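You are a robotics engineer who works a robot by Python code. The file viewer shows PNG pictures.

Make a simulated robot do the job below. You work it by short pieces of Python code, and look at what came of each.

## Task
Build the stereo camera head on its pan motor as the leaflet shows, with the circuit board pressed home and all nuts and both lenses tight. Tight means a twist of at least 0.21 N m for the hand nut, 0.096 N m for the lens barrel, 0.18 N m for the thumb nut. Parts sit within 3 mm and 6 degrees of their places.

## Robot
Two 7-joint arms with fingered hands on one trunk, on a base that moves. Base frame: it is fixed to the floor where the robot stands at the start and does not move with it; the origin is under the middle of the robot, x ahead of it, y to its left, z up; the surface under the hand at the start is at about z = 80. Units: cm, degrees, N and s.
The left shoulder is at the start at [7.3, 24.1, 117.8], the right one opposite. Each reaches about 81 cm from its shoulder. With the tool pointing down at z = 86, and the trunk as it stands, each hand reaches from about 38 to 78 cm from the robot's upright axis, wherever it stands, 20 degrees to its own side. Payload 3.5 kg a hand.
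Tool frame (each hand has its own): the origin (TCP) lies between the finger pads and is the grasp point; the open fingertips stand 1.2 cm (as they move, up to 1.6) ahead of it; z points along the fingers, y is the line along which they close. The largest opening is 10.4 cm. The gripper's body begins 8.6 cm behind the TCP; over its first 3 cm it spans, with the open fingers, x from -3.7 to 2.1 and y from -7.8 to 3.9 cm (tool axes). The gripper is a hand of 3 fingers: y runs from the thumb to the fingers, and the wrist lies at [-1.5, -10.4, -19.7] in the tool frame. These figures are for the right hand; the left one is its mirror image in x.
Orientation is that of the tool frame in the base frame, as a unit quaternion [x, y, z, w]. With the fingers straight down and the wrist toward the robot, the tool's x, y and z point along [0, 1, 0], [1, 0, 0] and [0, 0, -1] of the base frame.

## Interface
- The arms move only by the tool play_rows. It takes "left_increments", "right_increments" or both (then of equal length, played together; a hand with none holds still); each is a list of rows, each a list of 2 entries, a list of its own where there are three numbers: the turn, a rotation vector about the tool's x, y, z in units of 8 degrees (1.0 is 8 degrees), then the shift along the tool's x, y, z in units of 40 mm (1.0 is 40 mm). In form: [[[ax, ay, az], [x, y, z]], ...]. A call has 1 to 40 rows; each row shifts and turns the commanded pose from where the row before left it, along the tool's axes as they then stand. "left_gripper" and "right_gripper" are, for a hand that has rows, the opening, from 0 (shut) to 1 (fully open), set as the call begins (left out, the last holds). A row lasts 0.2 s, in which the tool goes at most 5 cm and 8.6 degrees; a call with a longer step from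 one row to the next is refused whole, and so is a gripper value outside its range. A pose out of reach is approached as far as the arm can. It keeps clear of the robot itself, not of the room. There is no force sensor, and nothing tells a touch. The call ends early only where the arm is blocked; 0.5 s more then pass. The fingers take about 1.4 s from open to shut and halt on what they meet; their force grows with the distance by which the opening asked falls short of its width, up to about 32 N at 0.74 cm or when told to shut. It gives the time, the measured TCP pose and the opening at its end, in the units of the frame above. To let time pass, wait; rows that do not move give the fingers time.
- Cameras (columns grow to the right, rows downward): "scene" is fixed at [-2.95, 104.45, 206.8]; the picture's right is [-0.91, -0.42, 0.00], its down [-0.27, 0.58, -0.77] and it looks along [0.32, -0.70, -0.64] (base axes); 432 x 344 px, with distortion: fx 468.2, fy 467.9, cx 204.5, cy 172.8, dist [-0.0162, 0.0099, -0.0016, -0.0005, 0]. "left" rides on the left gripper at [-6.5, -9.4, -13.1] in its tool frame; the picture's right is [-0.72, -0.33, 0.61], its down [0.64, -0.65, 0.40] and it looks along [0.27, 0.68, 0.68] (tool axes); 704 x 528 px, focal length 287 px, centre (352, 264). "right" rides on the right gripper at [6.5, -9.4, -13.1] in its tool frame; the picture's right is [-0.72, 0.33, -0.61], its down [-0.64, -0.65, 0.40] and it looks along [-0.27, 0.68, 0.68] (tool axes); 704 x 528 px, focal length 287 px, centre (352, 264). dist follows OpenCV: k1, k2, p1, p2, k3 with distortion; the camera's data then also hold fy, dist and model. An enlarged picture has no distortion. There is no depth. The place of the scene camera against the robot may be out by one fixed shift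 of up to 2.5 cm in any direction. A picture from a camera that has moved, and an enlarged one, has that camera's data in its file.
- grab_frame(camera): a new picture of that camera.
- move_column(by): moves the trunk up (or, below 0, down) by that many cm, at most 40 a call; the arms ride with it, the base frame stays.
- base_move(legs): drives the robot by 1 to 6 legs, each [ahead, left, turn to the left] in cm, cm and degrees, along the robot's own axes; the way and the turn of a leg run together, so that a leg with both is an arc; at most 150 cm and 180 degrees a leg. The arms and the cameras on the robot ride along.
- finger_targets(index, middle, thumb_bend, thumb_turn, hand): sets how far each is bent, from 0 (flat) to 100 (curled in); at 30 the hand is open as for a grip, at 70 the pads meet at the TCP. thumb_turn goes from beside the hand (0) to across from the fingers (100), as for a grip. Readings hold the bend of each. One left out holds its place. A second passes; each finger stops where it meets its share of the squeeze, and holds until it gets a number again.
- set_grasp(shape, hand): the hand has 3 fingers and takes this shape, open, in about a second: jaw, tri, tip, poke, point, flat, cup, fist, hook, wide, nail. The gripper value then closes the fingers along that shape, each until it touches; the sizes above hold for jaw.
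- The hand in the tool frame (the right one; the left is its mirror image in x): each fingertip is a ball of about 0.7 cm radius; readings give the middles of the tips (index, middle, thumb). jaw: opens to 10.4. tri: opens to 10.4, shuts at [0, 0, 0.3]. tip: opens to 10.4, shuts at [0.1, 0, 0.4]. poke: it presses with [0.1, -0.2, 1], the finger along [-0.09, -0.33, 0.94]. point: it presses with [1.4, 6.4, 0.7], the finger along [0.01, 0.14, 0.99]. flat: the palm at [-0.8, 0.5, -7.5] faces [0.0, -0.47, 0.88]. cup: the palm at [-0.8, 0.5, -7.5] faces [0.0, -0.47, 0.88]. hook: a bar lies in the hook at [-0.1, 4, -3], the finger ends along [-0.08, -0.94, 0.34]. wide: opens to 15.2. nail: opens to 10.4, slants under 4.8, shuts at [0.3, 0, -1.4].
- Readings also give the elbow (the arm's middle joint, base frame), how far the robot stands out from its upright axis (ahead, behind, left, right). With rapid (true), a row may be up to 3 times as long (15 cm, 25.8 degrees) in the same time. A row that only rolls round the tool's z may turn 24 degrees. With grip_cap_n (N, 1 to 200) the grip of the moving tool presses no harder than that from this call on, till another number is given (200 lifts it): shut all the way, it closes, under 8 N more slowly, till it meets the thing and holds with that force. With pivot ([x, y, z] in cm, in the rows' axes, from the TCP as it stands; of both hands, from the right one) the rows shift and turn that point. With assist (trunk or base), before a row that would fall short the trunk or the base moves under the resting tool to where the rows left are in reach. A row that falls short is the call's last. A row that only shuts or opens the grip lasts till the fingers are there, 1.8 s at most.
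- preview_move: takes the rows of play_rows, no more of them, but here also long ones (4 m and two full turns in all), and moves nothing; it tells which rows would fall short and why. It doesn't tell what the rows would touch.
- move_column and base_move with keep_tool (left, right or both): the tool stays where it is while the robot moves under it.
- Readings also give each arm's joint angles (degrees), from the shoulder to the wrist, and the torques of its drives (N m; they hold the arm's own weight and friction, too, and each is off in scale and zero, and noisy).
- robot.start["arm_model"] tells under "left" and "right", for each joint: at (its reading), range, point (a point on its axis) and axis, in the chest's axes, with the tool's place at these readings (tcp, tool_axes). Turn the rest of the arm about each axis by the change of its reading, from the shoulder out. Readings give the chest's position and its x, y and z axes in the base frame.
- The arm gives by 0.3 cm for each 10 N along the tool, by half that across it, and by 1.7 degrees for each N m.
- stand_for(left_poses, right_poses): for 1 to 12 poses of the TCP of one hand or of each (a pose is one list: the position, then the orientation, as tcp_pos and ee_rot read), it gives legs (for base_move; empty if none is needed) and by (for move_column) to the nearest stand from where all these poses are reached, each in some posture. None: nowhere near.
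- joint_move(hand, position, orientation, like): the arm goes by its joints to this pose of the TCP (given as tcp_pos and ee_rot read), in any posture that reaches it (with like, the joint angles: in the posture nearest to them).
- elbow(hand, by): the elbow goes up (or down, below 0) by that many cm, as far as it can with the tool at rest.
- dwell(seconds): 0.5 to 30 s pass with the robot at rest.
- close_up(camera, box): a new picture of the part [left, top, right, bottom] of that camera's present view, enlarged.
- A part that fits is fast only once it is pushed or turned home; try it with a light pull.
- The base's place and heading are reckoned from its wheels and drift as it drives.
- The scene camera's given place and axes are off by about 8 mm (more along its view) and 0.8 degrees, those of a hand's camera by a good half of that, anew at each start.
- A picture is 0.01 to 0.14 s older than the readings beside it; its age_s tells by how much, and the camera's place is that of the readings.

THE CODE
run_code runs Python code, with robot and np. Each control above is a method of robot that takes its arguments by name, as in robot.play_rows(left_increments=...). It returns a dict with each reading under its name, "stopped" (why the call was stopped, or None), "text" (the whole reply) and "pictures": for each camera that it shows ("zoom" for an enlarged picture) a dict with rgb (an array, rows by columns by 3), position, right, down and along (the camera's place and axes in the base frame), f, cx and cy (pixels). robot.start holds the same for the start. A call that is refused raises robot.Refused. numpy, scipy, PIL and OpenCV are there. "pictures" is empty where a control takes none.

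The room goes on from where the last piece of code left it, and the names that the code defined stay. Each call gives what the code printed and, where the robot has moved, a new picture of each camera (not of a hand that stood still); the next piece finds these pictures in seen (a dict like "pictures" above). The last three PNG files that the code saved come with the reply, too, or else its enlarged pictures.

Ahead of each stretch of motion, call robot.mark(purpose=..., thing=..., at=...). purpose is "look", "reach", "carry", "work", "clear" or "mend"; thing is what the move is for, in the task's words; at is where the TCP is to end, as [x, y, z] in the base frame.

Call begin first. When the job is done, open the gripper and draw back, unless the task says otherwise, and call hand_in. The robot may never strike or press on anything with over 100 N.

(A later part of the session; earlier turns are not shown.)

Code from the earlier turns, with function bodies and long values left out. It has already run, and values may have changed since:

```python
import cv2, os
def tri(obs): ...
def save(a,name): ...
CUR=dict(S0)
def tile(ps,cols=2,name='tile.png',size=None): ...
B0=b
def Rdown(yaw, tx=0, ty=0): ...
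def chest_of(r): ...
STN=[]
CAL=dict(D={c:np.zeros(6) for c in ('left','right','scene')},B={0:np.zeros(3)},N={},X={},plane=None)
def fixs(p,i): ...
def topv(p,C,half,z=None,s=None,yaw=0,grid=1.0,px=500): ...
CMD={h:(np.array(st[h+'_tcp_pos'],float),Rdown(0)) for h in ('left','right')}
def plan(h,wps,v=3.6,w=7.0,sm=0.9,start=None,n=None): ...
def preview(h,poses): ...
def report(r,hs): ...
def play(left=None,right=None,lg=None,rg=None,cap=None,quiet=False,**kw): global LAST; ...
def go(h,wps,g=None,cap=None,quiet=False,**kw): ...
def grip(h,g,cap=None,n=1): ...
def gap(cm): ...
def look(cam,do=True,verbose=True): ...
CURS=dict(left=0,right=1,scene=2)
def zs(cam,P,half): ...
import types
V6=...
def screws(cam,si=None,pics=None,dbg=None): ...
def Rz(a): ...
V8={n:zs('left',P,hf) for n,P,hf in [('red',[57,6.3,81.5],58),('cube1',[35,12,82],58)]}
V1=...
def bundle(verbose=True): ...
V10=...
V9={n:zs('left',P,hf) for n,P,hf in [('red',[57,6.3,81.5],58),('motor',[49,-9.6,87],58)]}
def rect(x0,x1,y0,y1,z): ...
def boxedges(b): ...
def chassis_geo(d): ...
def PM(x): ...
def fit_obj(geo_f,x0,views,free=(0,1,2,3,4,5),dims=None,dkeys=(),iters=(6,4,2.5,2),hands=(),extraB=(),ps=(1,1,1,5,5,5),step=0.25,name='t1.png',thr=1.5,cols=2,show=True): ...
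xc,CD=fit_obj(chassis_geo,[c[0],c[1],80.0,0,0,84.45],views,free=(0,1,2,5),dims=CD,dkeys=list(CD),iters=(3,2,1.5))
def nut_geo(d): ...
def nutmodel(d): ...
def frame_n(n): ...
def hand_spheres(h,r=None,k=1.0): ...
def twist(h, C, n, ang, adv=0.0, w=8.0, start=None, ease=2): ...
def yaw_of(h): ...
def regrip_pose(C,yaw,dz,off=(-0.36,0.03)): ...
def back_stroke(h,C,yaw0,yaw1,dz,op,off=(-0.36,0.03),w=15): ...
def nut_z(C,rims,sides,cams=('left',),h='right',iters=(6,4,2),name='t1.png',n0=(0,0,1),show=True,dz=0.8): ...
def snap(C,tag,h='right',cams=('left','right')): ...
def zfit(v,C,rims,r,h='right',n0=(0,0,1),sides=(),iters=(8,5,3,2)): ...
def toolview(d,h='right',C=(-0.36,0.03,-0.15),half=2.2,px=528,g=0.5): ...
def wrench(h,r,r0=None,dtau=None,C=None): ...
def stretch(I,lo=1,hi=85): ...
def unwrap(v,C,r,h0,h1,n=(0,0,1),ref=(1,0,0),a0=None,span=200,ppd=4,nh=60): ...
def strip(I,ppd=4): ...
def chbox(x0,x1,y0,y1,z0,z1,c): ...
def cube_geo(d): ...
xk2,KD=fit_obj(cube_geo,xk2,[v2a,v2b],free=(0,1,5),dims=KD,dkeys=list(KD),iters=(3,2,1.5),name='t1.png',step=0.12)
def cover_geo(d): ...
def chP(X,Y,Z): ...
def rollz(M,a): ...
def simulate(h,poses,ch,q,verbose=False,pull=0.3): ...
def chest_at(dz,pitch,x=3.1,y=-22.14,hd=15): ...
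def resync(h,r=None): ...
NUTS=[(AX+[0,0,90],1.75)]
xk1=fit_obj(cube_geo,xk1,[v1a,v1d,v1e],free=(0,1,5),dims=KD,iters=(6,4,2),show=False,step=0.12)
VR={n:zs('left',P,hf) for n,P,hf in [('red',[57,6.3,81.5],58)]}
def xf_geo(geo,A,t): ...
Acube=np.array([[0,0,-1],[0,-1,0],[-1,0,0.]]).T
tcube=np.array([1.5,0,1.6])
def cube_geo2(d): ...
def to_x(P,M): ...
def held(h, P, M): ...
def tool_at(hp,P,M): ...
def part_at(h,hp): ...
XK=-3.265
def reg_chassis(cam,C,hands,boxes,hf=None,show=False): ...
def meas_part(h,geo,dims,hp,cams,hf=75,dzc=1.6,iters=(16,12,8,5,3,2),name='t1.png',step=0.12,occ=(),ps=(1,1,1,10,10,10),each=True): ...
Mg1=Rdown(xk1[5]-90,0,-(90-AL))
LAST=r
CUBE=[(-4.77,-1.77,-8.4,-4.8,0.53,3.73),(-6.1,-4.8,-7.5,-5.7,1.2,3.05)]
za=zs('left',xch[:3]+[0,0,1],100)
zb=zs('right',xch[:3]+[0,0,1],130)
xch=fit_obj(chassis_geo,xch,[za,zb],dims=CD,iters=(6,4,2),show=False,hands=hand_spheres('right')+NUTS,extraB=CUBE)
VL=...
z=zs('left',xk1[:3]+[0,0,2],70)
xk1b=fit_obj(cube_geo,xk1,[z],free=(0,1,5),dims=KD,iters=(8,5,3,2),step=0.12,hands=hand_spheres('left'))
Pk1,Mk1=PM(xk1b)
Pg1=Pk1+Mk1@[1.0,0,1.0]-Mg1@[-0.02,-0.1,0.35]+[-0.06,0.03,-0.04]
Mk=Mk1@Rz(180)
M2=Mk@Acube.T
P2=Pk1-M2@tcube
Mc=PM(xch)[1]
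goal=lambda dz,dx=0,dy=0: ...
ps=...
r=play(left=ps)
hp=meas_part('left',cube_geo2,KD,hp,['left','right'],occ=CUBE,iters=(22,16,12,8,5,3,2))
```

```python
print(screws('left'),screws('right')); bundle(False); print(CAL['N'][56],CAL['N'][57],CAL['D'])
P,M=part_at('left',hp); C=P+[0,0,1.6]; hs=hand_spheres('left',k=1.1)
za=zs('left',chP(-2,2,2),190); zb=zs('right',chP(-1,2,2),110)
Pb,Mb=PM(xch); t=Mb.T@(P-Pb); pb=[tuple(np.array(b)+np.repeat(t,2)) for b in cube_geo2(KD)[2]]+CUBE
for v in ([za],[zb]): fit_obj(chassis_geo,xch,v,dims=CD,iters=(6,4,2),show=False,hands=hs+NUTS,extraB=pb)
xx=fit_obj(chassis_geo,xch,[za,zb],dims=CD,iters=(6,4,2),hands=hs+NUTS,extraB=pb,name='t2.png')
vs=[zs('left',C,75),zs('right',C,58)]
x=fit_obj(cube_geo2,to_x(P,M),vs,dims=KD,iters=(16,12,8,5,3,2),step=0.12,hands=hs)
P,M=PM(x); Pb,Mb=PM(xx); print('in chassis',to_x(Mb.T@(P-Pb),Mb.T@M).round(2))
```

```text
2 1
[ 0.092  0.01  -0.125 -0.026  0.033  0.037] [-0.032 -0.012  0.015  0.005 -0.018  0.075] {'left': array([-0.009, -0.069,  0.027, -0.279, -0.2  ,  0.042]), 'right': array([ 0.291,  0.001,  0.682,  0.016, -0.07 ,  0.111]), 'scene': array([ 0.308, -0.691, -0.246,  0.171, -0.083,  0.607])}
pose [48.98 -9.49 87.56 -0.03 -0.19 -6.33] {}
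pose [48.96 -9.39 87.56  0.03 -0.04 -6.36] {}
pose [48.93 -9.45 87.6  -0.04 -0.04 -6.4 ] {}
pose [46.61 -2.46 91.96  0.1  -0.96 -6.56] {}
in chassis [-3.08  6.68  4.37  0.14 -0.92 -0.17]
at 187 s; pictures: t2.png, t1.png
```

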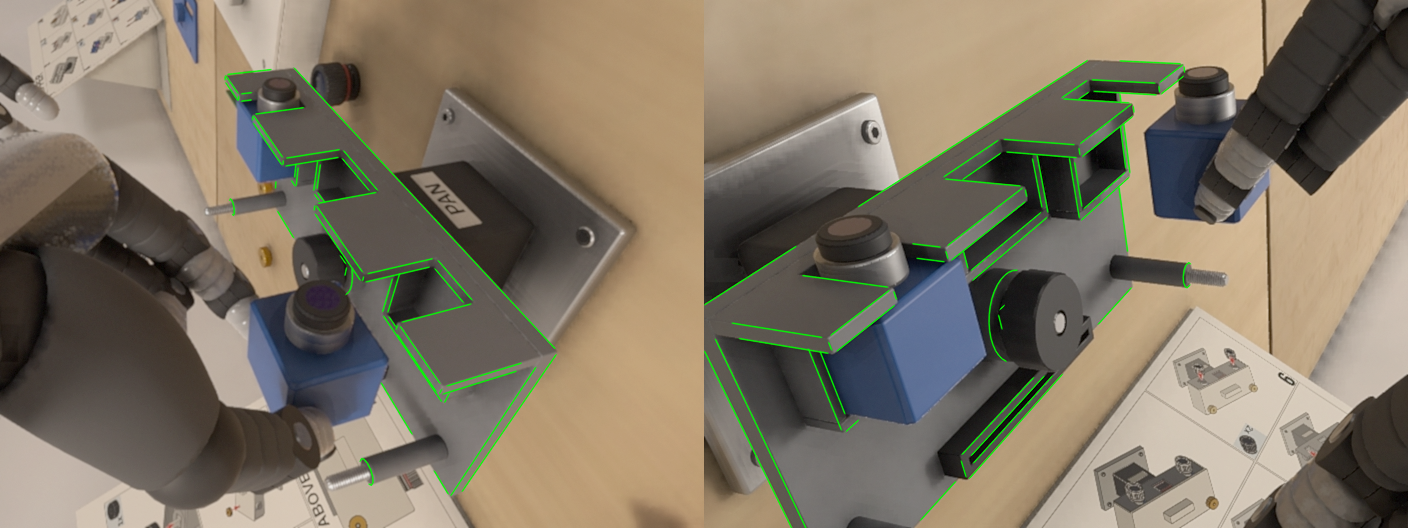

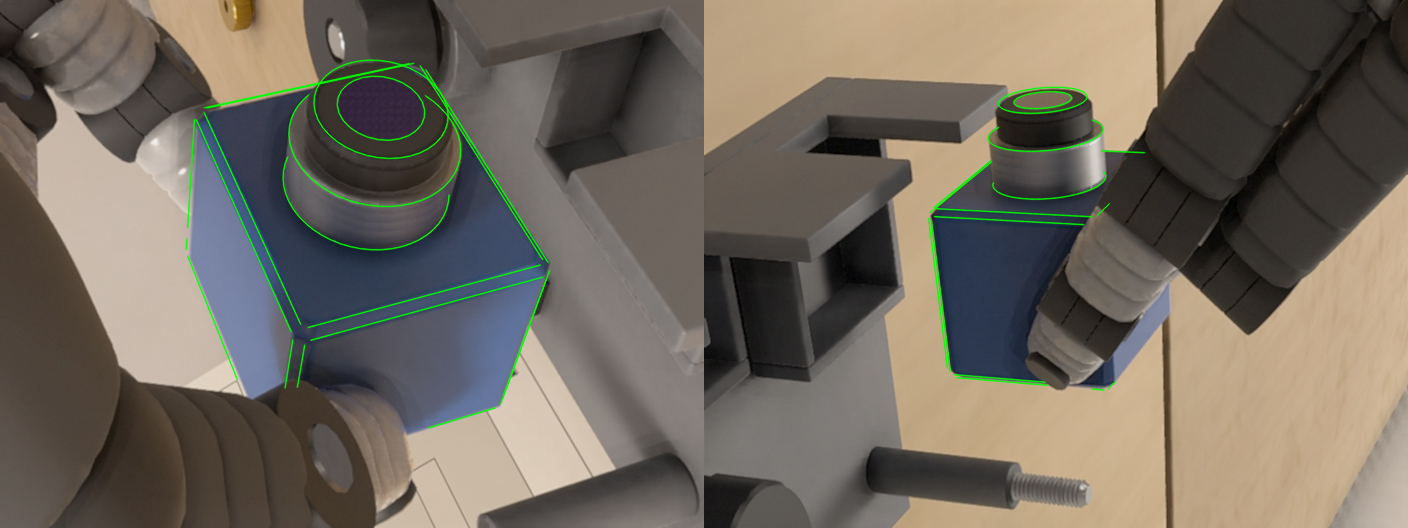

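```python
xch=xx; hp=held('left',P,M); Mc=PM(xch)[1]
r=go('left',[goal(3.5,0.1)+(0.4,),goal(2.0,0.08)+(0.6,),goal(1.45,-0.02)+(0.4,),goal(0.85,-0.02)+(0.25,)],sm=0.5); print(r['left_fingertips'])
def meas2(h,geo,dims,hp,cams,hf=75,dzc=1.6,iters=(16,12,8,5,3,2),step=0.12,occ=(),ps=(1,1,1,10,10,10),showc=False,thr=1.5,x0=None,cgeo=None):
    global xch
    for c in cams:
        if c!='scene': look(c,do=False); screws(c)
    bundle(False)
    P,M=part_at(h,hp) if x0 is None else PM(x0); C=P+M[:,2]*dzc; hs=hand_spheres(h,k=1.1)
    Pb,Mb=PM(xch); t=Mb.T@(P-Pb)
    pb=[tuple(np.array(b)+np.repeat(t,2)) for b in geo(dims)[2]]+list(occ); zc=[]
    for c in cams:
        dist=np.linalg.norm(CUR[c]['position']-C); zc.append(zs(c,chP(-1,t[1]*0.4,2),min(230,max(58,287*11/dist)) if c!='scene' else 30))
    xch=fit_obj(chassis_geo,xch,zc,dims=CD,iters=(6,4,2),hands=hs+NUTS,extraB=pb,name='t2.png',show=showc,ps=(.2,.2,.2,.2,.2,1))
    oc=[tuple(np.array(b)-np.repeat(t,2)) for b in list(chassis_geo(CD)[2])+[(-1.3,1.3,-1.3,1.3,1.4,3.15)]+list(occ)]
    vs=[zs(c,C,hf if c==h else 18 if c=='scene' else max(58,hf-25)) for c in cams]
    x=fit_obj(geo,to_x(P,M),vs,dims=dims,iters=iters,step=step,hands=hs,ps=ps,extraB=oc,thr=thr)
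    P,M=PM(x); Pb,Mb=PM(xch); print('in chassis',to_x(Mb.T@(P-Pb),Mb.T@M).round(2))
    return held(h,P,M)
# drop stations that add nothing, to keep the adjustment quick
for i,s in enumerate(STN[:-4]):
    if 17<=i<=51 and i not in (37,40,41,44): s['obs']={}
hp=meas2('left',cube_geo2,KD,hp,['left','right'],occ=CUBE)
```

```text
left t 189.3 P [46.55 -2.63 92.11] err [-0.01 -0.04  0.24] ang [-0.14 -0.56 -0.01] gap 2.96 q [23, 30, -37, 100, 69, -50, -101] stop None
[[-0.04, 1.99, 0.37], [0.86, -0.31, -5.79], [-0.26, -2.51, 0.32]]
station 58 left 37
station 59 right 52
pose [48.92 -9.44 87.59  0.04  0.01 -6.44] {}
pose [46.41 -2.45 88.98 -0.09  0.15 -5.28] {}
in chassis [-3.27  6.66  1.39 -0.12  0.14  1.15]
at 189 s; pictures: scene, left, t1.png
```

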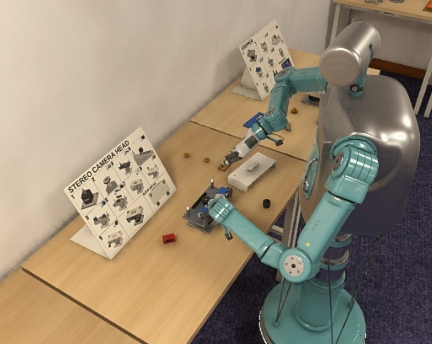

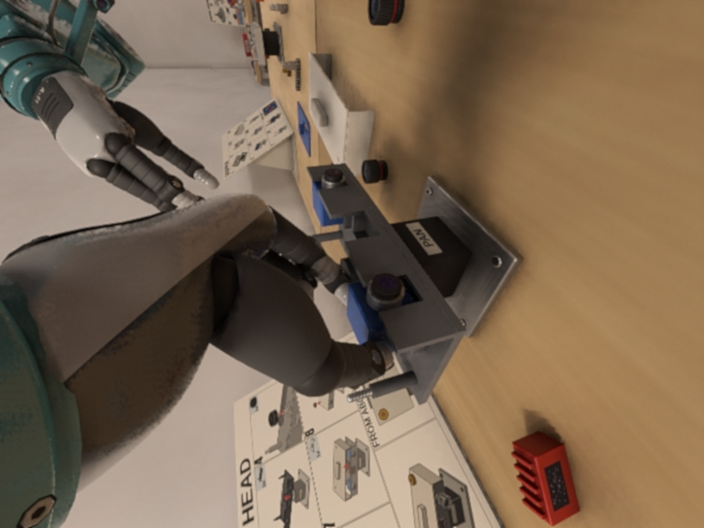

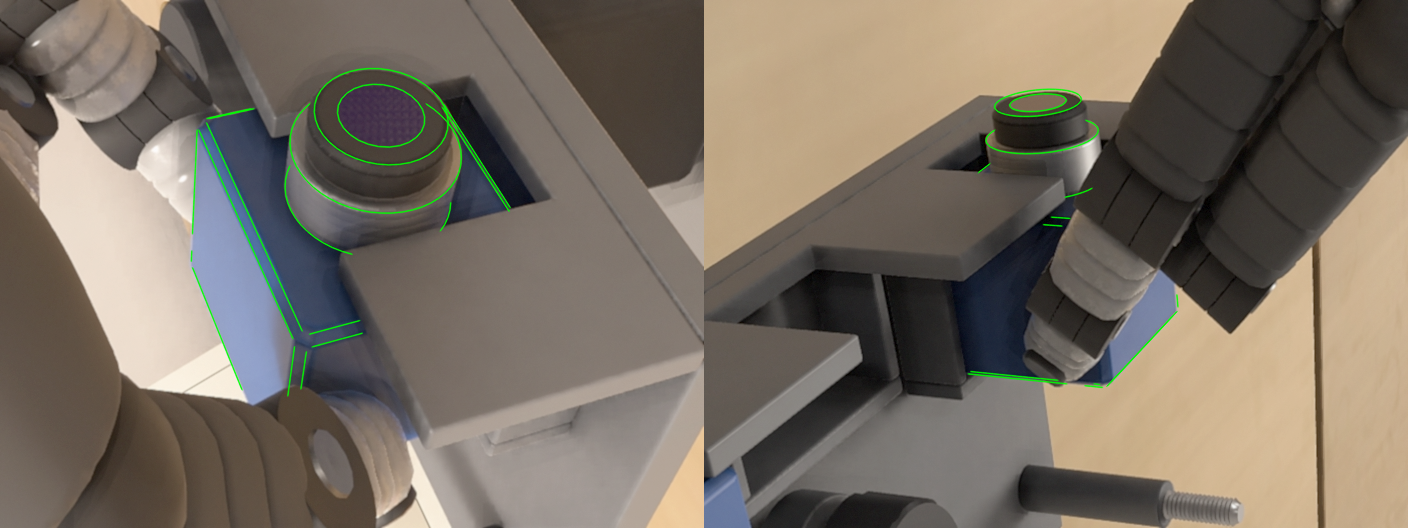

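```python
VR['red4']=(zs('left',[57,6.3,81.5],80),CURS['left'])
P,M=CMD['left']
r=go('left',[(P+[0,0,-0.88],M,0.25)],sm=0.4); print(r['left_fingertips'])
hp=meas2('left',cube_geo2,KD,hp,['left','right'],occ=CUBE,iters=(8,5,3,2))
rv=[fixs(z3_,si_) for z3_,si_ in ((V9['red'],9),(V8['red'],8),VR['red3'],VR['red4'],(B0[5],2),(VR['red'],40),(VR['red2'],41))]
tile([topv(v,[57,6.3,82.6],3.2,px=400) for v in (rv[0],rv[4],rv[5],rv[6])],4,'t2.png')
```

```text
left t 190.5 P [46.68 -2.58 91.27] err [0.12 0.01 0.28] ang [-0.14 -0.56 -0.01] gap 2.96 q [23, 30, -37, 99, 70, -49, -102] stop None
[[-0.04, 1.99, 0.37], [0.86, -0.31, -5.79], [-0.26, -2.51, 0.32]]
station 60 left 38
station 61 right 52
pose [48.91 -9.45 87.59  0.01  0.02 -6.52] {}
pose [46.43 -2.46 88.17 -0.14  0.35 -5.45] {}
in chassis [-3.26  6.66  0.58 -0.14  0.33  1.07]
at 190 s; pictures: scene, left, t1.png, t2.png
```

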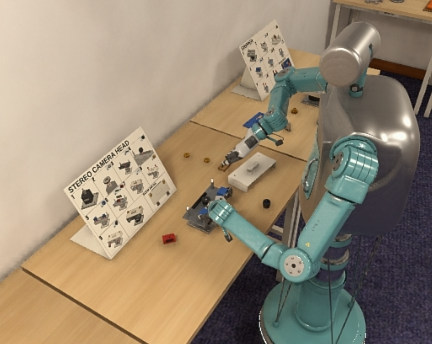

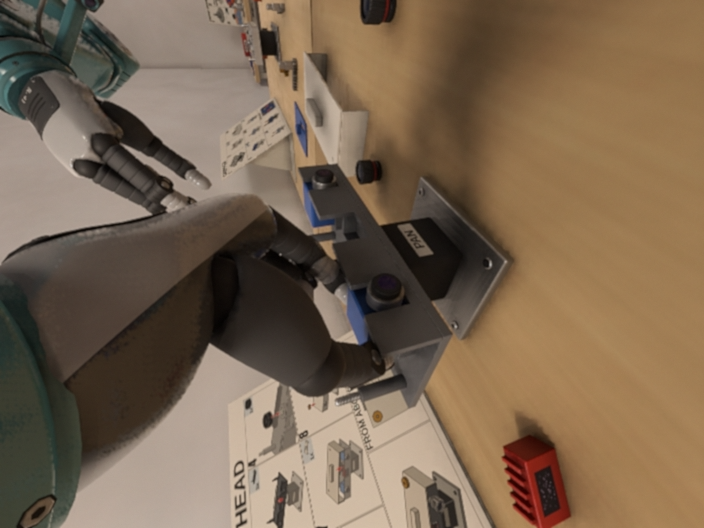

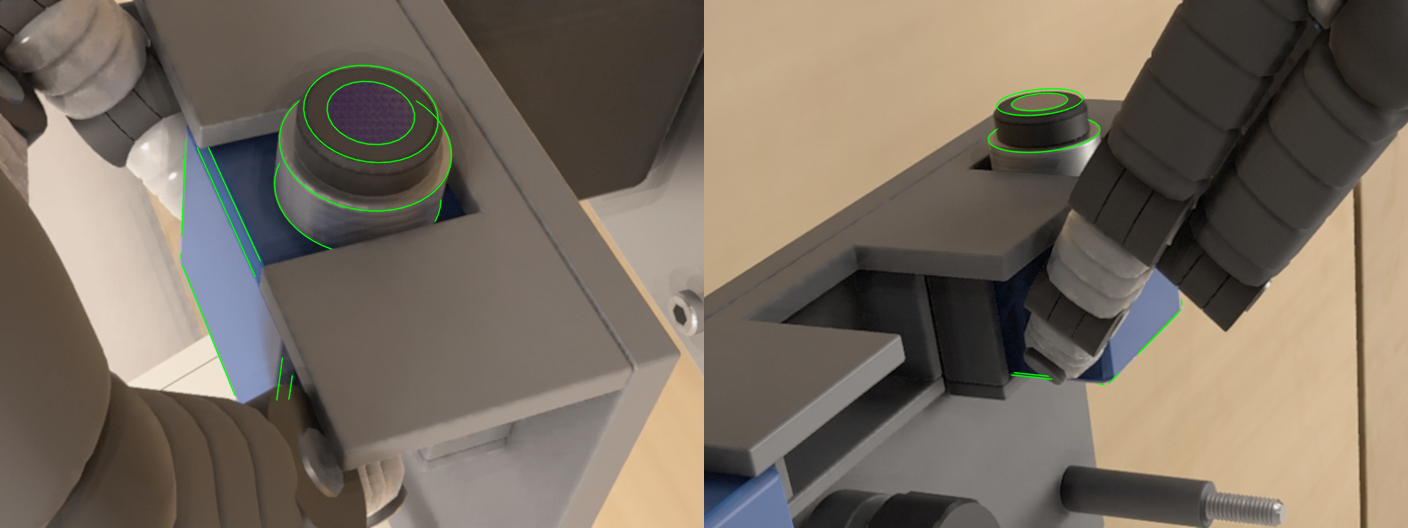

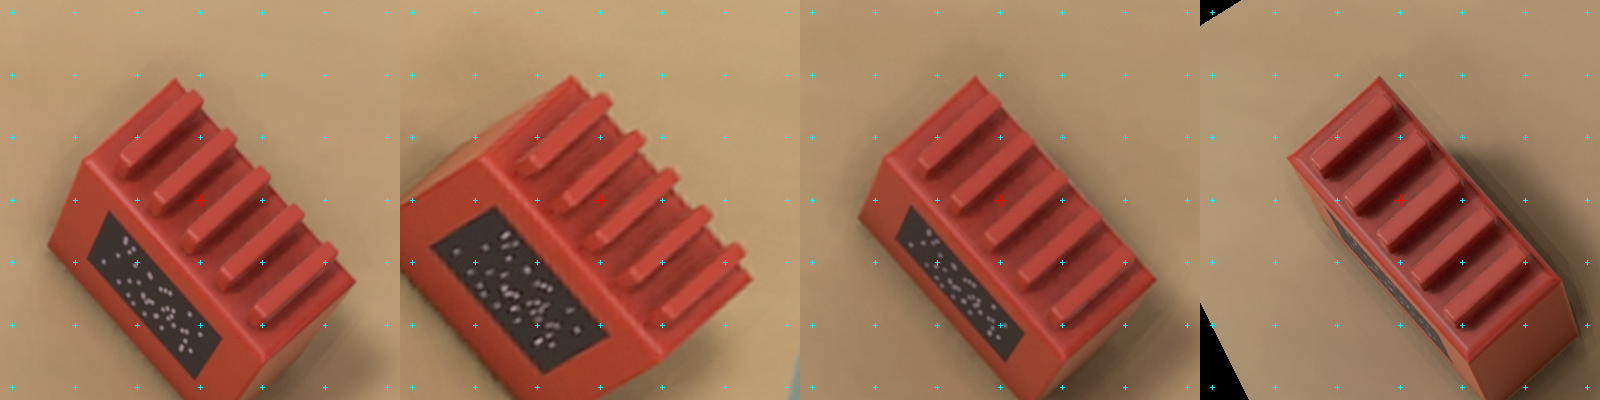

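```python
CUBE+= [(-4.77,-1.77,4.8,8.4,0.53,3.73),(-6.1,-4.8,5.7,7.5,1.2,3.05)]
def red_geo(d):
    g=types.SimpleNamespace(**d); bx=(-g.a,g.a,-g.b,g.b,0,g.h); S=boxedges(bx); B=[bx]
    S+=[((-g.a,p[0],p[1]),(-g.a,q[0],q[1])) for p,q in rect(-g.wy,g.wy,g.w0,g.w1,0)]
    for k in range(-2,3):
        b=(-g.fa,g.fa,k*g.fp-g.fw,k*g.fp+g.fw,g.h-0.05,g.h+g.fh); S+=rect(*b[:4],b[5]); B.append(b)
    return S,[],B
RD=dict(a=0.99,b=2.19,h=2.6,wy=1.4,w0=0.75,w1=2.1,fa=0.78,fp=0.8,fw=0.14,fh=0.4)
xr,RD=fit_obj(red_geo,[56.68,6.0,80.03,0,0,-48.4],[rv[0],rv[2],rv[3],rv[6]],free=(0,1,2,5),dims=RD,dkeys=list(RD),iters=(10,6,4,2.5),name='t1.png',step=0.1)
pa=fixs(V10['pcb'],10); pb_=fixs(V6['pcb'],6); pc=fixs(V1['pcb'],1); pd=fixs(B0[4],2)
TL,e=tri([(pa,298.5,94.5),(pb_,218,420.5)]); TR_,e2=tri([(pa,506.5,430.5),(pb_,354,69)]); print(TL,e,TR_,e2,np.linalg.norm(TL-TR_))
d=TL-TR_; yp=np.degrees(np.arctan2(d[1],d[0]))-90; cp=(TL+TR_)/2
def pcb_geo(d):
    # origin: middle of the top edge; -x is the side with the three chips
    g=types.SimpleNamespace(**d); bx=(-g.t,g.t,-g.b,g.b,-g.h,0); return boxedges(bx),[],[bx]
PD=dict(t=0.12,b=np.linalg.norm(d)/2,h=3.0)
xp,PD=fit_obj(pcb_geo,np.r_[cp,0,0,yp],[pa,pb_,pc,pd],dims=PD,dkeys=['t','b'],iters=(4,2.5,2),name='t2.png',step=0.1,extraB=[(-2,2,-5,5,-4,-2.1)])
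```

```text
pose [ 56.74   5.95  80.08   0.     0.   -48.34] {'a': 1.0, 'b': 2.19, 'h': 2.43, 'wy': 1.39, 'w0': 0.68, 'w1': 2.06, 'fa': 0.77, 'fp': 0.8, 'fw': 0.14, 'fh': 0.43}
[ 54.991 -39.359  83.256] [array([ 0. , -0.1]), array([ 0.1, -0. ])] [ 53.854 -47.663  83.283] [array([ 0.1, -0.1]), array([ 0.2, -0.1])] 8.38147641317159
pose [ 54.42 -43.53  83.26  -0.07  -0.21  -7.71] {'t': 0.12, 'b': 4.21}
at 190 s; pictures: t1.png, t2.png
```

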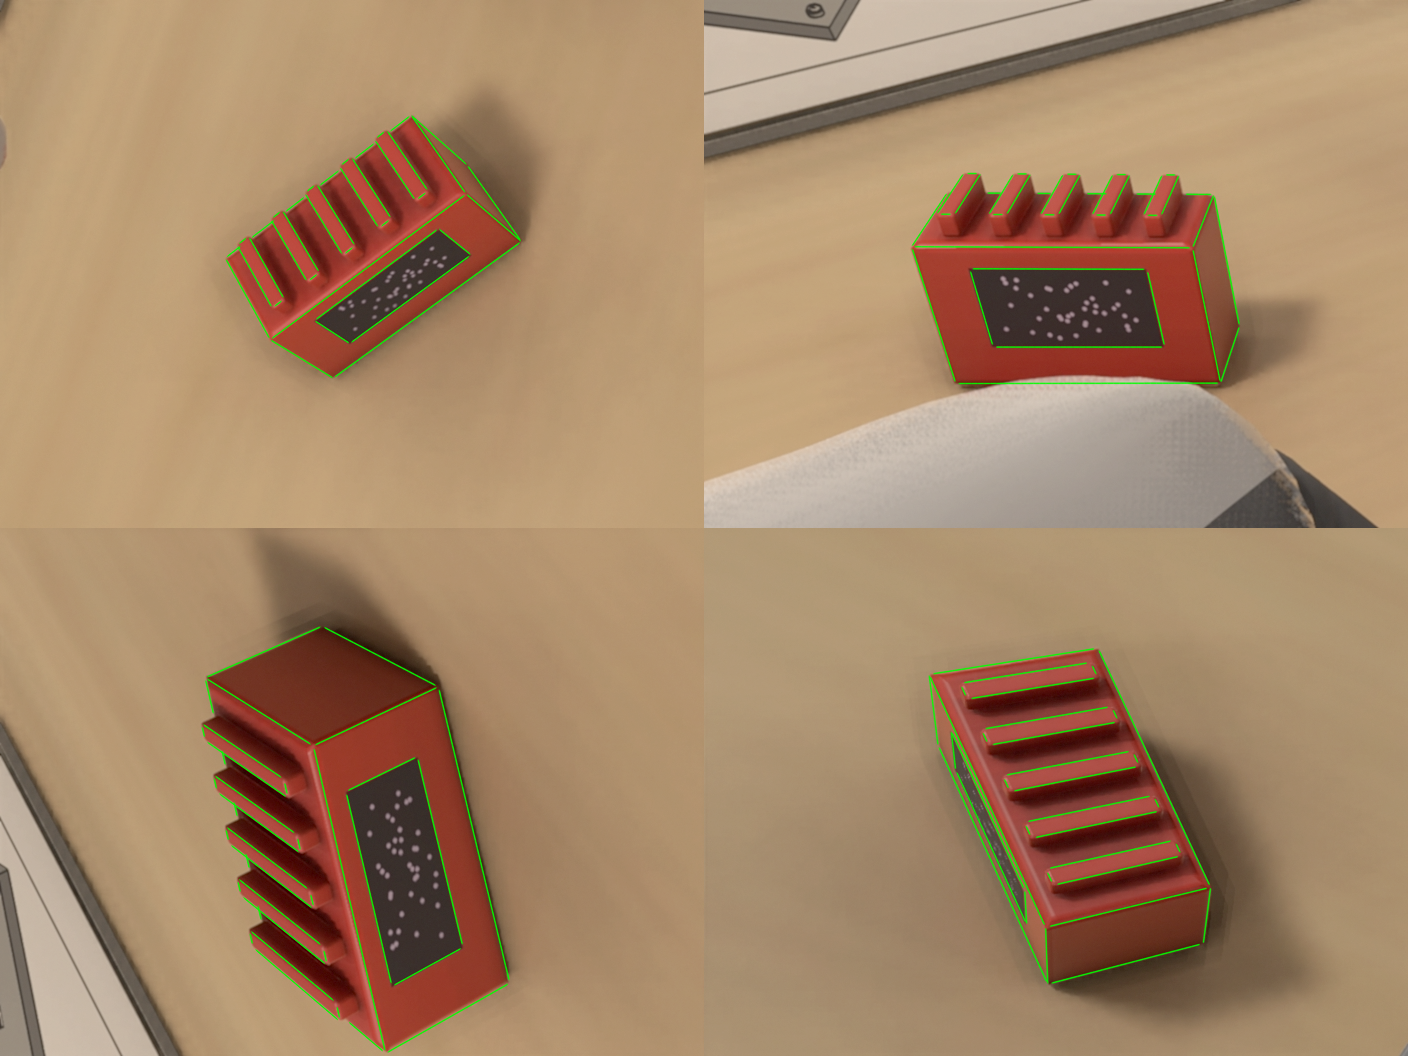

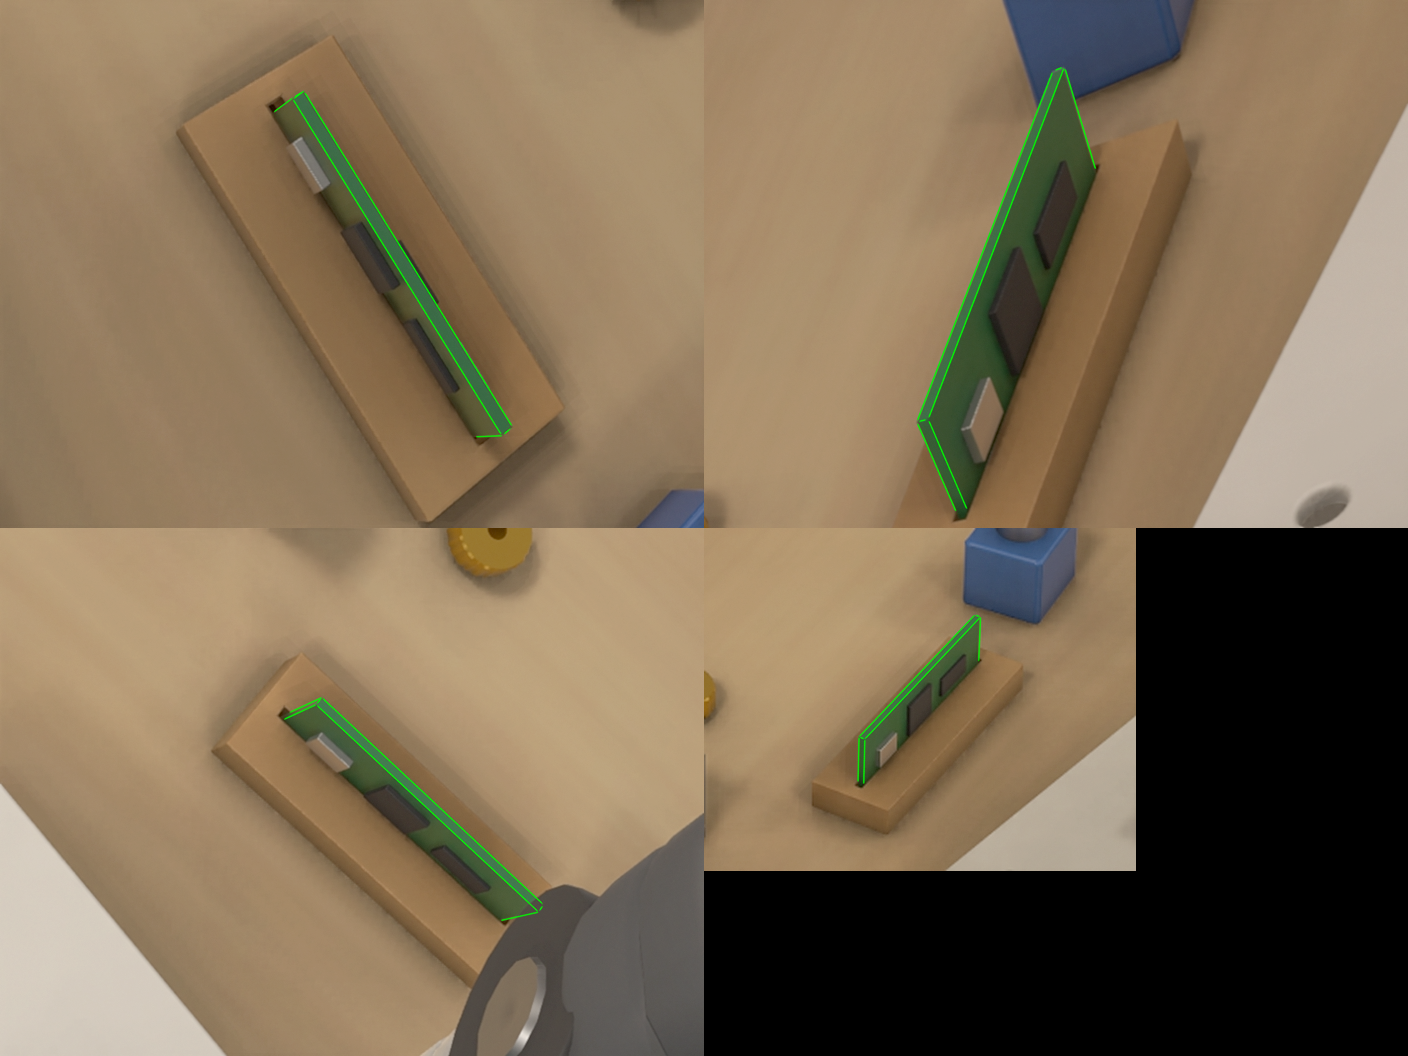

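```python
Pr,Mr=PM(xr); Mgr=Rdown(xr[5]+90); Pgr=Pr+Mr@[0.25,0,2.43-0.45]-Mgr@[0,-0.2,0.36]
Pp,Mpp=PM(xp); Mgp=Rdown(xp[5]); Pgp=Pp+Mpp@[0,2.2,-0.5]-Mgp@[-0.15,0,0.36]
P,M=CMD['left']
robot.mark(purpose='clear',thing='camera module',at=(P+[0,1,7]).tolist())
play(left=[(P+[0,0,0.15],M)]*2,lg=gap(4.9),quiet=True)
psl=plan('left',[(P+[0,0,1.6],M,1.0),(P+[0,0.5,6.5],M,2.5),(Pgr+[0,1,14],Rdown(-10,0,10)),(Pgr+[0,0,6],Mgr,2.5)],w=7.8)
psr=plan('right',[(Pgp+[0,1,10],Rdown(5)),(Pgp+[0,0,5],Mgp,2.2)],w=7.8)
Mpr=Rdown(xch[5]+90); Ppr=chP(-3.5,0,2.5)-Mpr@[0,-0.2,0.36]
ps2=plan('left',[(Pgr,Mgr),(Pgr+[0,0,12],Mgr),(Ppr+[0,0,6],Mpr),(Ppr,Mpr)],start=psl[-1])
print(len(psl),len(psr)); print(preview('left',psl+ps2)); print(preview('right',psr+[(Pgp,Mgp)]))
print(simulate('left',psl+ps2,chest_of(LAST),np.array(LAST['left_joint angles']),True))
```

```text
25 17
left hand would fall short: row 36, 37, 38 (row 36: the arm would meet the robot's body; short by 1.3 cm and 3.0 degrees; the last pose is in reach with the trunk moved by -5.0 cm; with assist the robot looks for a place from which the rows are in reach)
left fingertips at the last pose, as now bent (base frame): [[46.0, -6.2, 90.2], [44.6, -9.1, 96.2], [45.4, -11.9, 90.2]]
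every row is in reach
right fingertips at the last pose, as now bent (base frame): [[57.9, -41.7, 82.8], [54.2, -42.1, 87.9], [51.5, -40.8, 82.9]]
0 [47. -3. 91.] [  23.   30.  -37.  100.   69.  -49. -101.] 0.0 elbow [  8.  18. 105.] wrist [ 35.   9. 106.]
4 [47. -2. 97.] [ 27.  33. -36. 107.  66. -54. -87.] 0.0 elbow [  9.  20. 107.] wrist [ 35.  10. 112.]
8 [50.  1. 97.] [ 28.  26. -32. 105.  46. -57. -54.] 0.0 elbow [ 11.  17. 106.] wrist [ 36.   8. 113.]
12 [54.  4. 97.] [ 32.  17. -28.  97.  27. -66. -26.] 0.0 elbow [ 15.  14. 106.] wrist [ 40.   7. 114.]
16 [57.  7. 96.] [ 40.   9. -26.  83.  14. -74.  -1.] 0.0 elbow [ 19.  11. 107.] wrist [ 46.   6. 115.]
20 [57.  6. 92.] [ 39.   3. -27.  75.  -5. -74.  31.] 0.0 elbow [ 20.   7. 107.] wrist [ 47.   3. 111.]
24 [57.  6. 88.] [ 40.  -2. -29.  64. -15. -75.  55.] 0.0 elbow [ 21.   5. 107.] wrist [ 48.   0. 108.]
28 [57.  6. 87.] [ 41.  -0. -33.  62. -12. -73.  59.] 0.0 elbow [ 21.   6. 107.] wrist [ 48.   0. 107.]
32 [54.  1. 95.] [  41.   -3.  -36.   79.  -17. -100.   69.] 0.0 elbow [ 21.   4. 108.] wrist [ 46.  -6. 115.]
36 [46. -8. 95.] [  30.  -22.  -33.   79.  -43. -114.   86.] 0.88 elbow [ 18.  -7. 106.] wrist [ 43. -17. 115.]
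37 [46. -9. 94.] [  29.  -22.  -35.   76.  -41. -114.   92.] 0.89 elbow [ 18.  -7. 106.] wrist [ 42. -18. 113.]
(np.float64(0.89), array([ 89.,   1., 108.,  37.,  95.,   1.,  71.]), array([  30.055,  -21.79 ,  -36.674,   69.682,  -37.854, -112.81 ,
         98.097]))
at 191 s; pictures: scene, left
```

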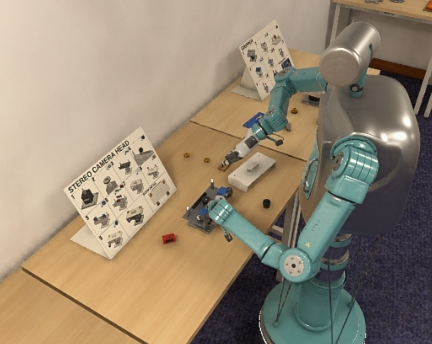

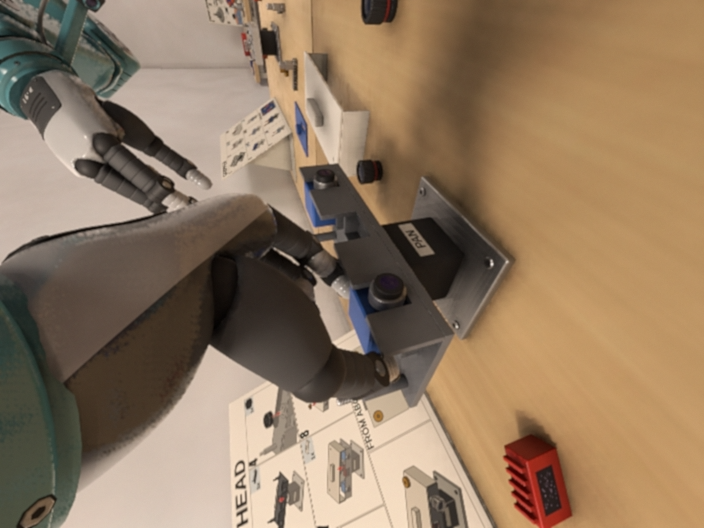

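```python
up=np.array([0,0,12.])
psl=plan('left',[(P+[0,0,1.6],M,1.0),(P+[0,0.5,6.5],M,2.5),(Pgr+[-1,0,6]+up,Rdown(20,0,5)),(Pgr+[0,0,6]+up,Mgr)],w=7.8)
psr=plan('right',[(Pgp+[0,0,5]+up,Mgp)],w=7.8)
print(preview('left',psl)); print(preview('right',psr))
w_,m_,q=simulate('left',psl,chest_of(LAST),np.array(LAST['left_joint angles'])); print(w_,m_,q)
chA=chest_at(0,8.5)
print(simulate('left',[(Pgr+[0,0,6],Mgr)]*3+ps2,chA,q,True))
print(simulate('left',[(Pgr+[0,0,6],Mgr)]*3+ps2,chA,np.array([80,20,-80,90,50,-80,80.]),True))
```

```text
every row is in reach
left fingertips at the last pose, as now bent (base frame): [[59.4, 7.8, 100.2], [56.2, 6.3, 106.0], [54.8, 3.7, 100.3]]
every row is in reach
right fingertips at the last pose, as now bent (base frame): [[57.9, -41.6, 99.8], [54.2, -42.0, 104.9], [51.5, -40.8, 99.9]]
0.0 [ 89.  19. 110.  33.  95.  21.  71.] [ 45.188  -3.845 -23.251  79.203 -14.871 -93.898  45.175]
0 [57.  6. 88.] [ 45.  -3. -25.  89. -16. -99.  45.] 0.0 elbow [24.  6. 95.] wrist [ 48.   0. 108.]
4 [57.  6. 86.] [ 44.  -1. -27.  87. -14. -95.  49.] 0.0 elbow [23.  6. 95.] wrist [ 48.   0. 105.]
8 [57.  5. 93.] [  51.   -1.  -28.   92.  -13. -108.   48.] 0.0 elbow [26.  7. 97.] wrist [ 48.  -1. 113.]
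11 [52. -1. 95.] [  41.  -22.  -23.   98.  -46. -114.   48.] 1.29 elbow [24. -5. 96.] wrist [ 45.  -9. 114.]
12 [50. -3. 96.] [  36.  -22.  -29.  102.  -50. -114.   55.] 3.59 elbow [22. -5. 95.] wrist [ 42. -11. 113.]
13 [48. -6. 96.] [  30.  -22.  -34.  106.  -54. -114.   62.] 5.68 elbow [19. -6. 93.] wrist [ 39. -14. 111.]
14 [46. -8. 95.] [  26.  -22.  -38.  108.  -56. -114.   68.] 6.99 elbow [17. -7. 92.] wrist [ 37. -15. 110.]
15 [46. -9. 94.] [  23.  -22.  -39.  107.  -57. -114.   73.] 6.95 elbow [16. -7. 92.] wrist [ 37. -16. 109.]
16 [45. -9. 92.] [  22.  -22.  -39.  105.  -56. -114.   76.] 6.24 elbow [16. -7. 92.] wrist [ 37. -16. 107.]
17 [45. -9. 90.] [  22.  -22.  -38.  103.  -55. -114.   77.] 5.77 elbow [16. -7. 92.] wrist [ 38. -17. 107.]
(np.float64(6.99), array([ 88.,   1., 108.,  36., 107.,   1.,  95.]), array([  22.361,  -22.   ,  -38.484,  103.231,  -54.918, -114.   ,
         77.001]))
0 [57.  6. 88.] [ 82.  24. -85.  89.  38. -89.  92.] 0.0 elbow [ 28.  19. 110.] wrist [ 48.   0. 108.]
4 [57.  6. 86.] [ 80.  23. -87.  87.  36. -86.  94.] 0.0 elbow [ 28.  19. 109.] wrist [ 48.   0. 105.]
8 [57.  5. 93.] [ 87.  24. -85.  92.  43. -95.  94.] 0.0 elbow [ 29.  20. 113.] wrist [ 48.  -1. 113.]
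12 [50. -3. 96.] [  99.    9.  -96.   95.   65. -112.  135.] 0.01 elbow [ 33.  13. 118.] wrist [ 44. -13. 115.]
16 [45. -9. 92.] [ 105.   -4. -109.   90.   85. -105.  161.] 0.0 elbow [ 34.   6. 120.] wrist [ 43. -19. 111.]
(np.float64(0.01), array([64., 18., 36., 48., 79.,  3., 11.]), array([ 105.169,   -4.975, -111.497,   89.574,   85.343, -103.211,
        161.304]))
at 191 s; pictures: scene
```

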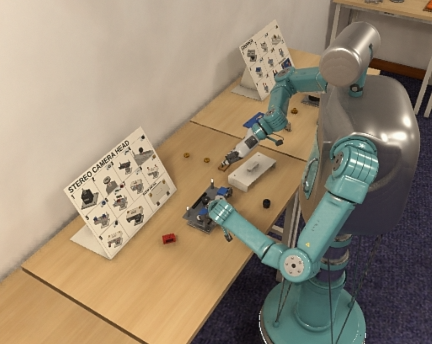

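```python
r=play(left=psl[:6],quiet=True)
robot.mark(purpose='reach',thing='red block and circuit board',at=Pgr.tolist())
r=play(left=psl[6:],right=psr,lg=gap(6.2))
r=robot.set_grasp(shape='jaw',hand='right'); 
r=robot.move_column(by=-12); LAST=r
for h in CMD: CMD[h]=(CMD[h][0]-up,CMD[h][1])
report(r,['left','right']); print(r['left_elbow'],r['right_elbow'],r['chest position'])
ps2=plan('left',[(Pgr,Mgr),(Pgr+[0,0,12],Mgr),(Ppr+[0,0,6],Mpr),(Ppr,Mpr)]); print(preview('left',ps2))
```

```text
left t 197.0 P [ 57.14   5.98 100.53] err [0.08 0.09 0.11] ang [-0.26 -0.01  0.03] gap 6.2 q [50, 4, -35, 79, -2, -96, 55] stop None
right t 197.0 P [ 54.87 -41.21 100.25] err [ 0.13 -0.01  0.14] ang [-0.17 -0.15  0.  ] gap 4.94 q [43, 62, -52, 124, 32, -85, 76] stop None
left t 200.0 P [57.16  5.84 88.8 ] err [ 0.1  -0.05  0.38] ang [-0.2  -0.16  0.08] gap 6.2 q [45, -6, -21, 89, -19, -98, 42] stop None
right t 200.0 P [ 54.77 -41.27  88.3 ] err [ 0.03 -0.07  0.19] ang [-0.17 -0.15  0.  ] gap 9.65 q [27, 56, -28, 130, 26, -93, 66] stop None
[23.86, 4.0, 95.04] [30.48, -64.91, 101.45] [8.06, -20.85, 118.06]
every row is in reach
left fingertips at the last pose, as now bent (base frame): [[46.0, -5.1, 90.2], [44.6, -9.1, 95.3], [45.1, -12.8, 90.3]]
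at 200 s; pictures: scene, right, left
```

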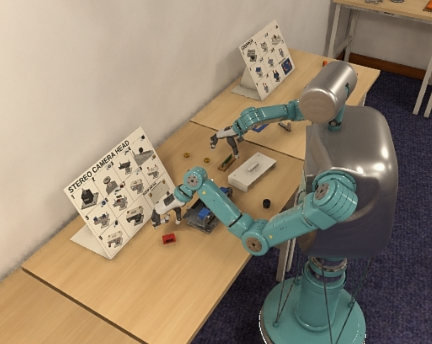

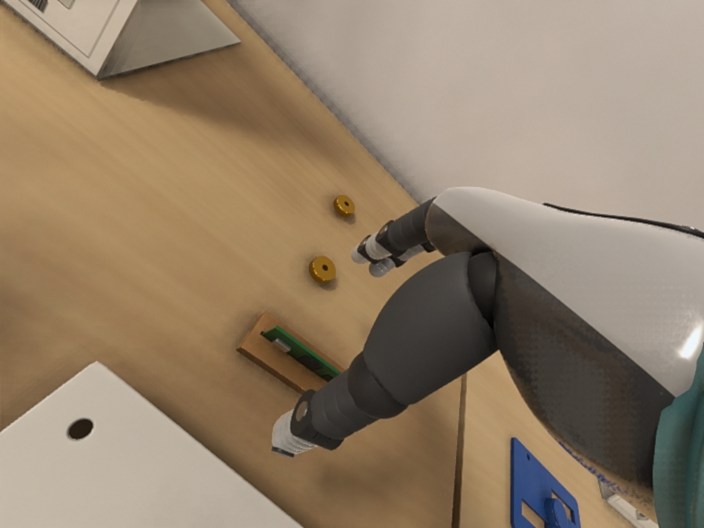

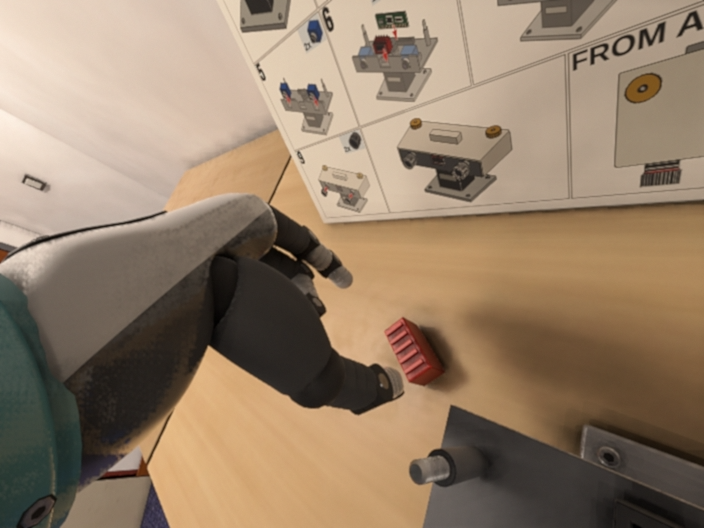

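```python
CMD['left']=(CMD['left'][0]+[0.08,0,0.3],CMD['left'][1]); CMD['right']=(CMD['right'][0]+[0.04,-0.04,0.14],CMD['right'][1])
look('left',do=False); screws('left'); look('right',do=False); bundle(False)
z=zs('left',xr[:3]+[0,0,1.5],70)
xr2=fit_obj(red_geo,xr,[z],free=(0,1,5),dims=RD,iters=(8,5,3,2),step=0.1,hands=hand_spheres('left'),show=False); print(xr)
z2=zs('right',xp[:3]+[0,1,-1],80)
xp2=fit_obj(pcb_geo,xp,[z2],free=(0,1,5),dims=PD,iters=(8,5,3,2),step=0.1,hands=hand_spheres('right'),extraB=[(-2,2,-5,5,-4,-2.1)],name='t2.png')
VT=dict(tnN=(zs('right',[63.2,-42,81],58),CURS['right']),tnF=(zs('right',[72.9,-41.6,81],58),CURS['right']))
zsn=zs('scene',[52,0,92],36); save(cv2.resize(zsn['rgb'],None,fx=2,fy=2,interpolation=cv2.INTER_CUBIC),'t1.png')
```

```text
station 62 left 41
station 63 right 0
pose [ 56.76   5.92  80.08   0.     0.   -48.16] {}
[ 56.742   5.947  80.081   0.      0.    -48.34 ]
pose [ 54.33 -43.47  83.26  -0.07  -0.21  -7.69] {}
at 208 s; pictures: t2.png, t1.png
```

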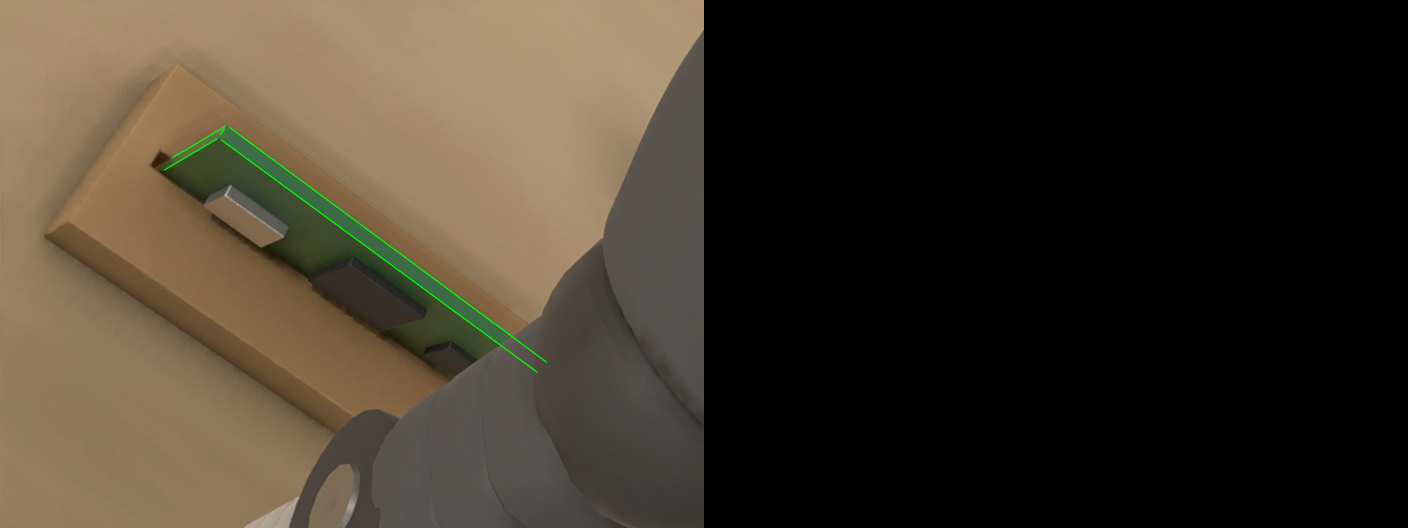

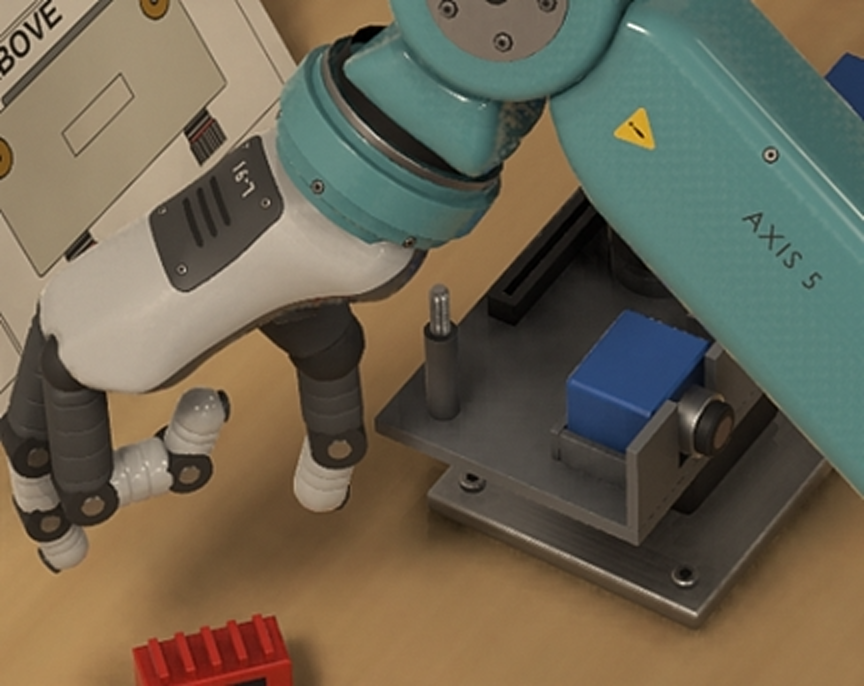

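```python
Pr,Mr=PM(xr2); Mgr=Rdown(xr2[5]+90); Pgr=Pr+Mr@[0.25,0,2.43-0.48]-Mgr@[-0.03,-0.2,0.36]
r=go('left',[(Pgr+[0,0,1.2],Mgr,1.8),(Pgr,Mgr,0.7)],sm=0.6,g=gap(5.8)); print(r['left_fingertips'],r['left_elbow'])
r=grip('left',0,cap=12)
hp=held('left',Pr,Mr); Mc=PM(xch)[1]; XR=-3.765
goal=lambda dz,dx=0,dy=0: tool_at(hp,chP(XR+dx,dy,0.53+dz),Mc)
ps=plan('left',[(Pgr+[0,0,1.5],Mgr,0.9),(Pgr+[0.5,0.5,14.5],Mgr,3),(goal(6.8)[0],goal(0)[1],3),goal(3.9)+(1.4,)],w=7.8)
print(preview('left',ps+[goal(0)])); print([(p[0]+p[1]@hp[0]).round(1).tolist() for p in ps])
```

```text
left t 211.3 P [57.19  5.84 82.48] err [ 0.13 -0.05  0.09] ang [-0.26 -0.01 -0.1 ] gap 5.67 q [44, 4, -34, 83, -9, -91, 56] stop None
[[0.02, 3.66, 0.42], [0.95, -0.33, -4.66], [0.02, -3.73, 0.26]] [22.56, 8.41, 94.76]
left t 212.9 P [57.18  5.82 82.5 ] err [ 0.12 -0.07  0.11] ang [-0.26 -0.01 -0.1 ] gap 3.71 q [44, 4, -34, 83, -9, -91, 56] stop None
  tips [[0.0, 2.5, 0.5], [0.94, -0.26, -5.08], [0.05, -2.81, 0.34]] bend [55.0, 96.0, 55.0, 100.0]
every row is in reach
left fingertips at the last pose, as now bent (base frame): [[45.7, -6.4, 89.9], [44.5, -9.1, 95.4], [45.1, -11.7, 89.9]]
[[56.8, 5.9, 80.4], [56.8, 5.9, 81.2], [56.8, 6.0, 82.8], [56.9, 6.1, 85.2], [57.0, 6.2, 88.1], [57.0, 6.2, 90.9], [56.7, 5.7, 93.2], [55.6, 4.3, 94.3], [53.9, 2.2, 94.7], [52.1, -0.1, 94.7], [50.3, -2.5, 94.8], [48.5, -4.8, 94.8], [46.8, -6.9, 94.7], [45.7, -8.4, 94.3], [45.2, -8.9, 93.3], [45.2, -9.0, 92.5], [45.2, -9.0, 92.0]]
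at 213 s; pictures: scene, left
```

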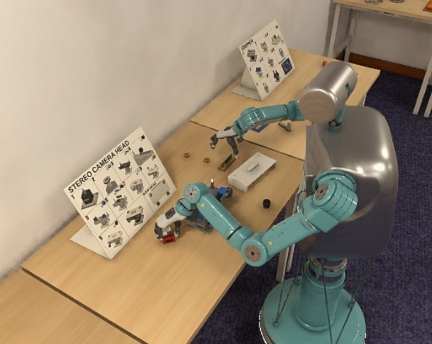

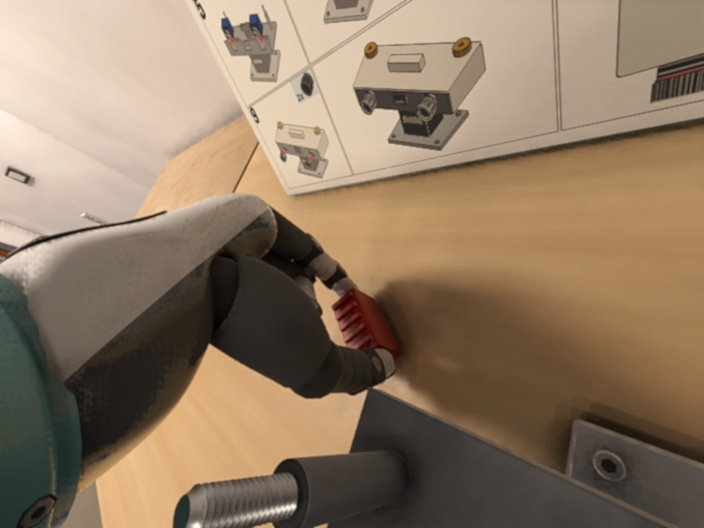

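```python
robot.mark(purpose='carry',thing='red block',at=goal(0)[0].tolist())
r=play(left=ps); print(r['left_fingertips'],r['left_elbow'])
hp=meas2('left',red_geo,RD,hp,['left','scene'],occ=CUBE,dzc=1.3,step=0.1,showc=True)
```

```text
left t 218.7 P [45.42 -8.89 94.17] err [ 0.01 -0.04 -0.16] ang [ 0.09 -0.26 -0.13] gap 3.69 q [103, -2, -102, 91, 82, -113, 160] stop None
[[0.11, 2.49, 0.45], [0.91, -0.16, -5.86], [0.05, -2.81, 0.34]] [33.69, 6.51, 119.7]
station 64 left 23
pose [48.91 -9.46 87.54 -0.   -0.08 -6.5 ] {}
pose [45.02 -9.09 91.9  -0.47 -0.18 -7.34] {}
in chassis [-3.9  -0.07  4.36 -0.47 -0.1  -0.84]
at 224 s; pictures: scene, left, t2.png, t1.png
```

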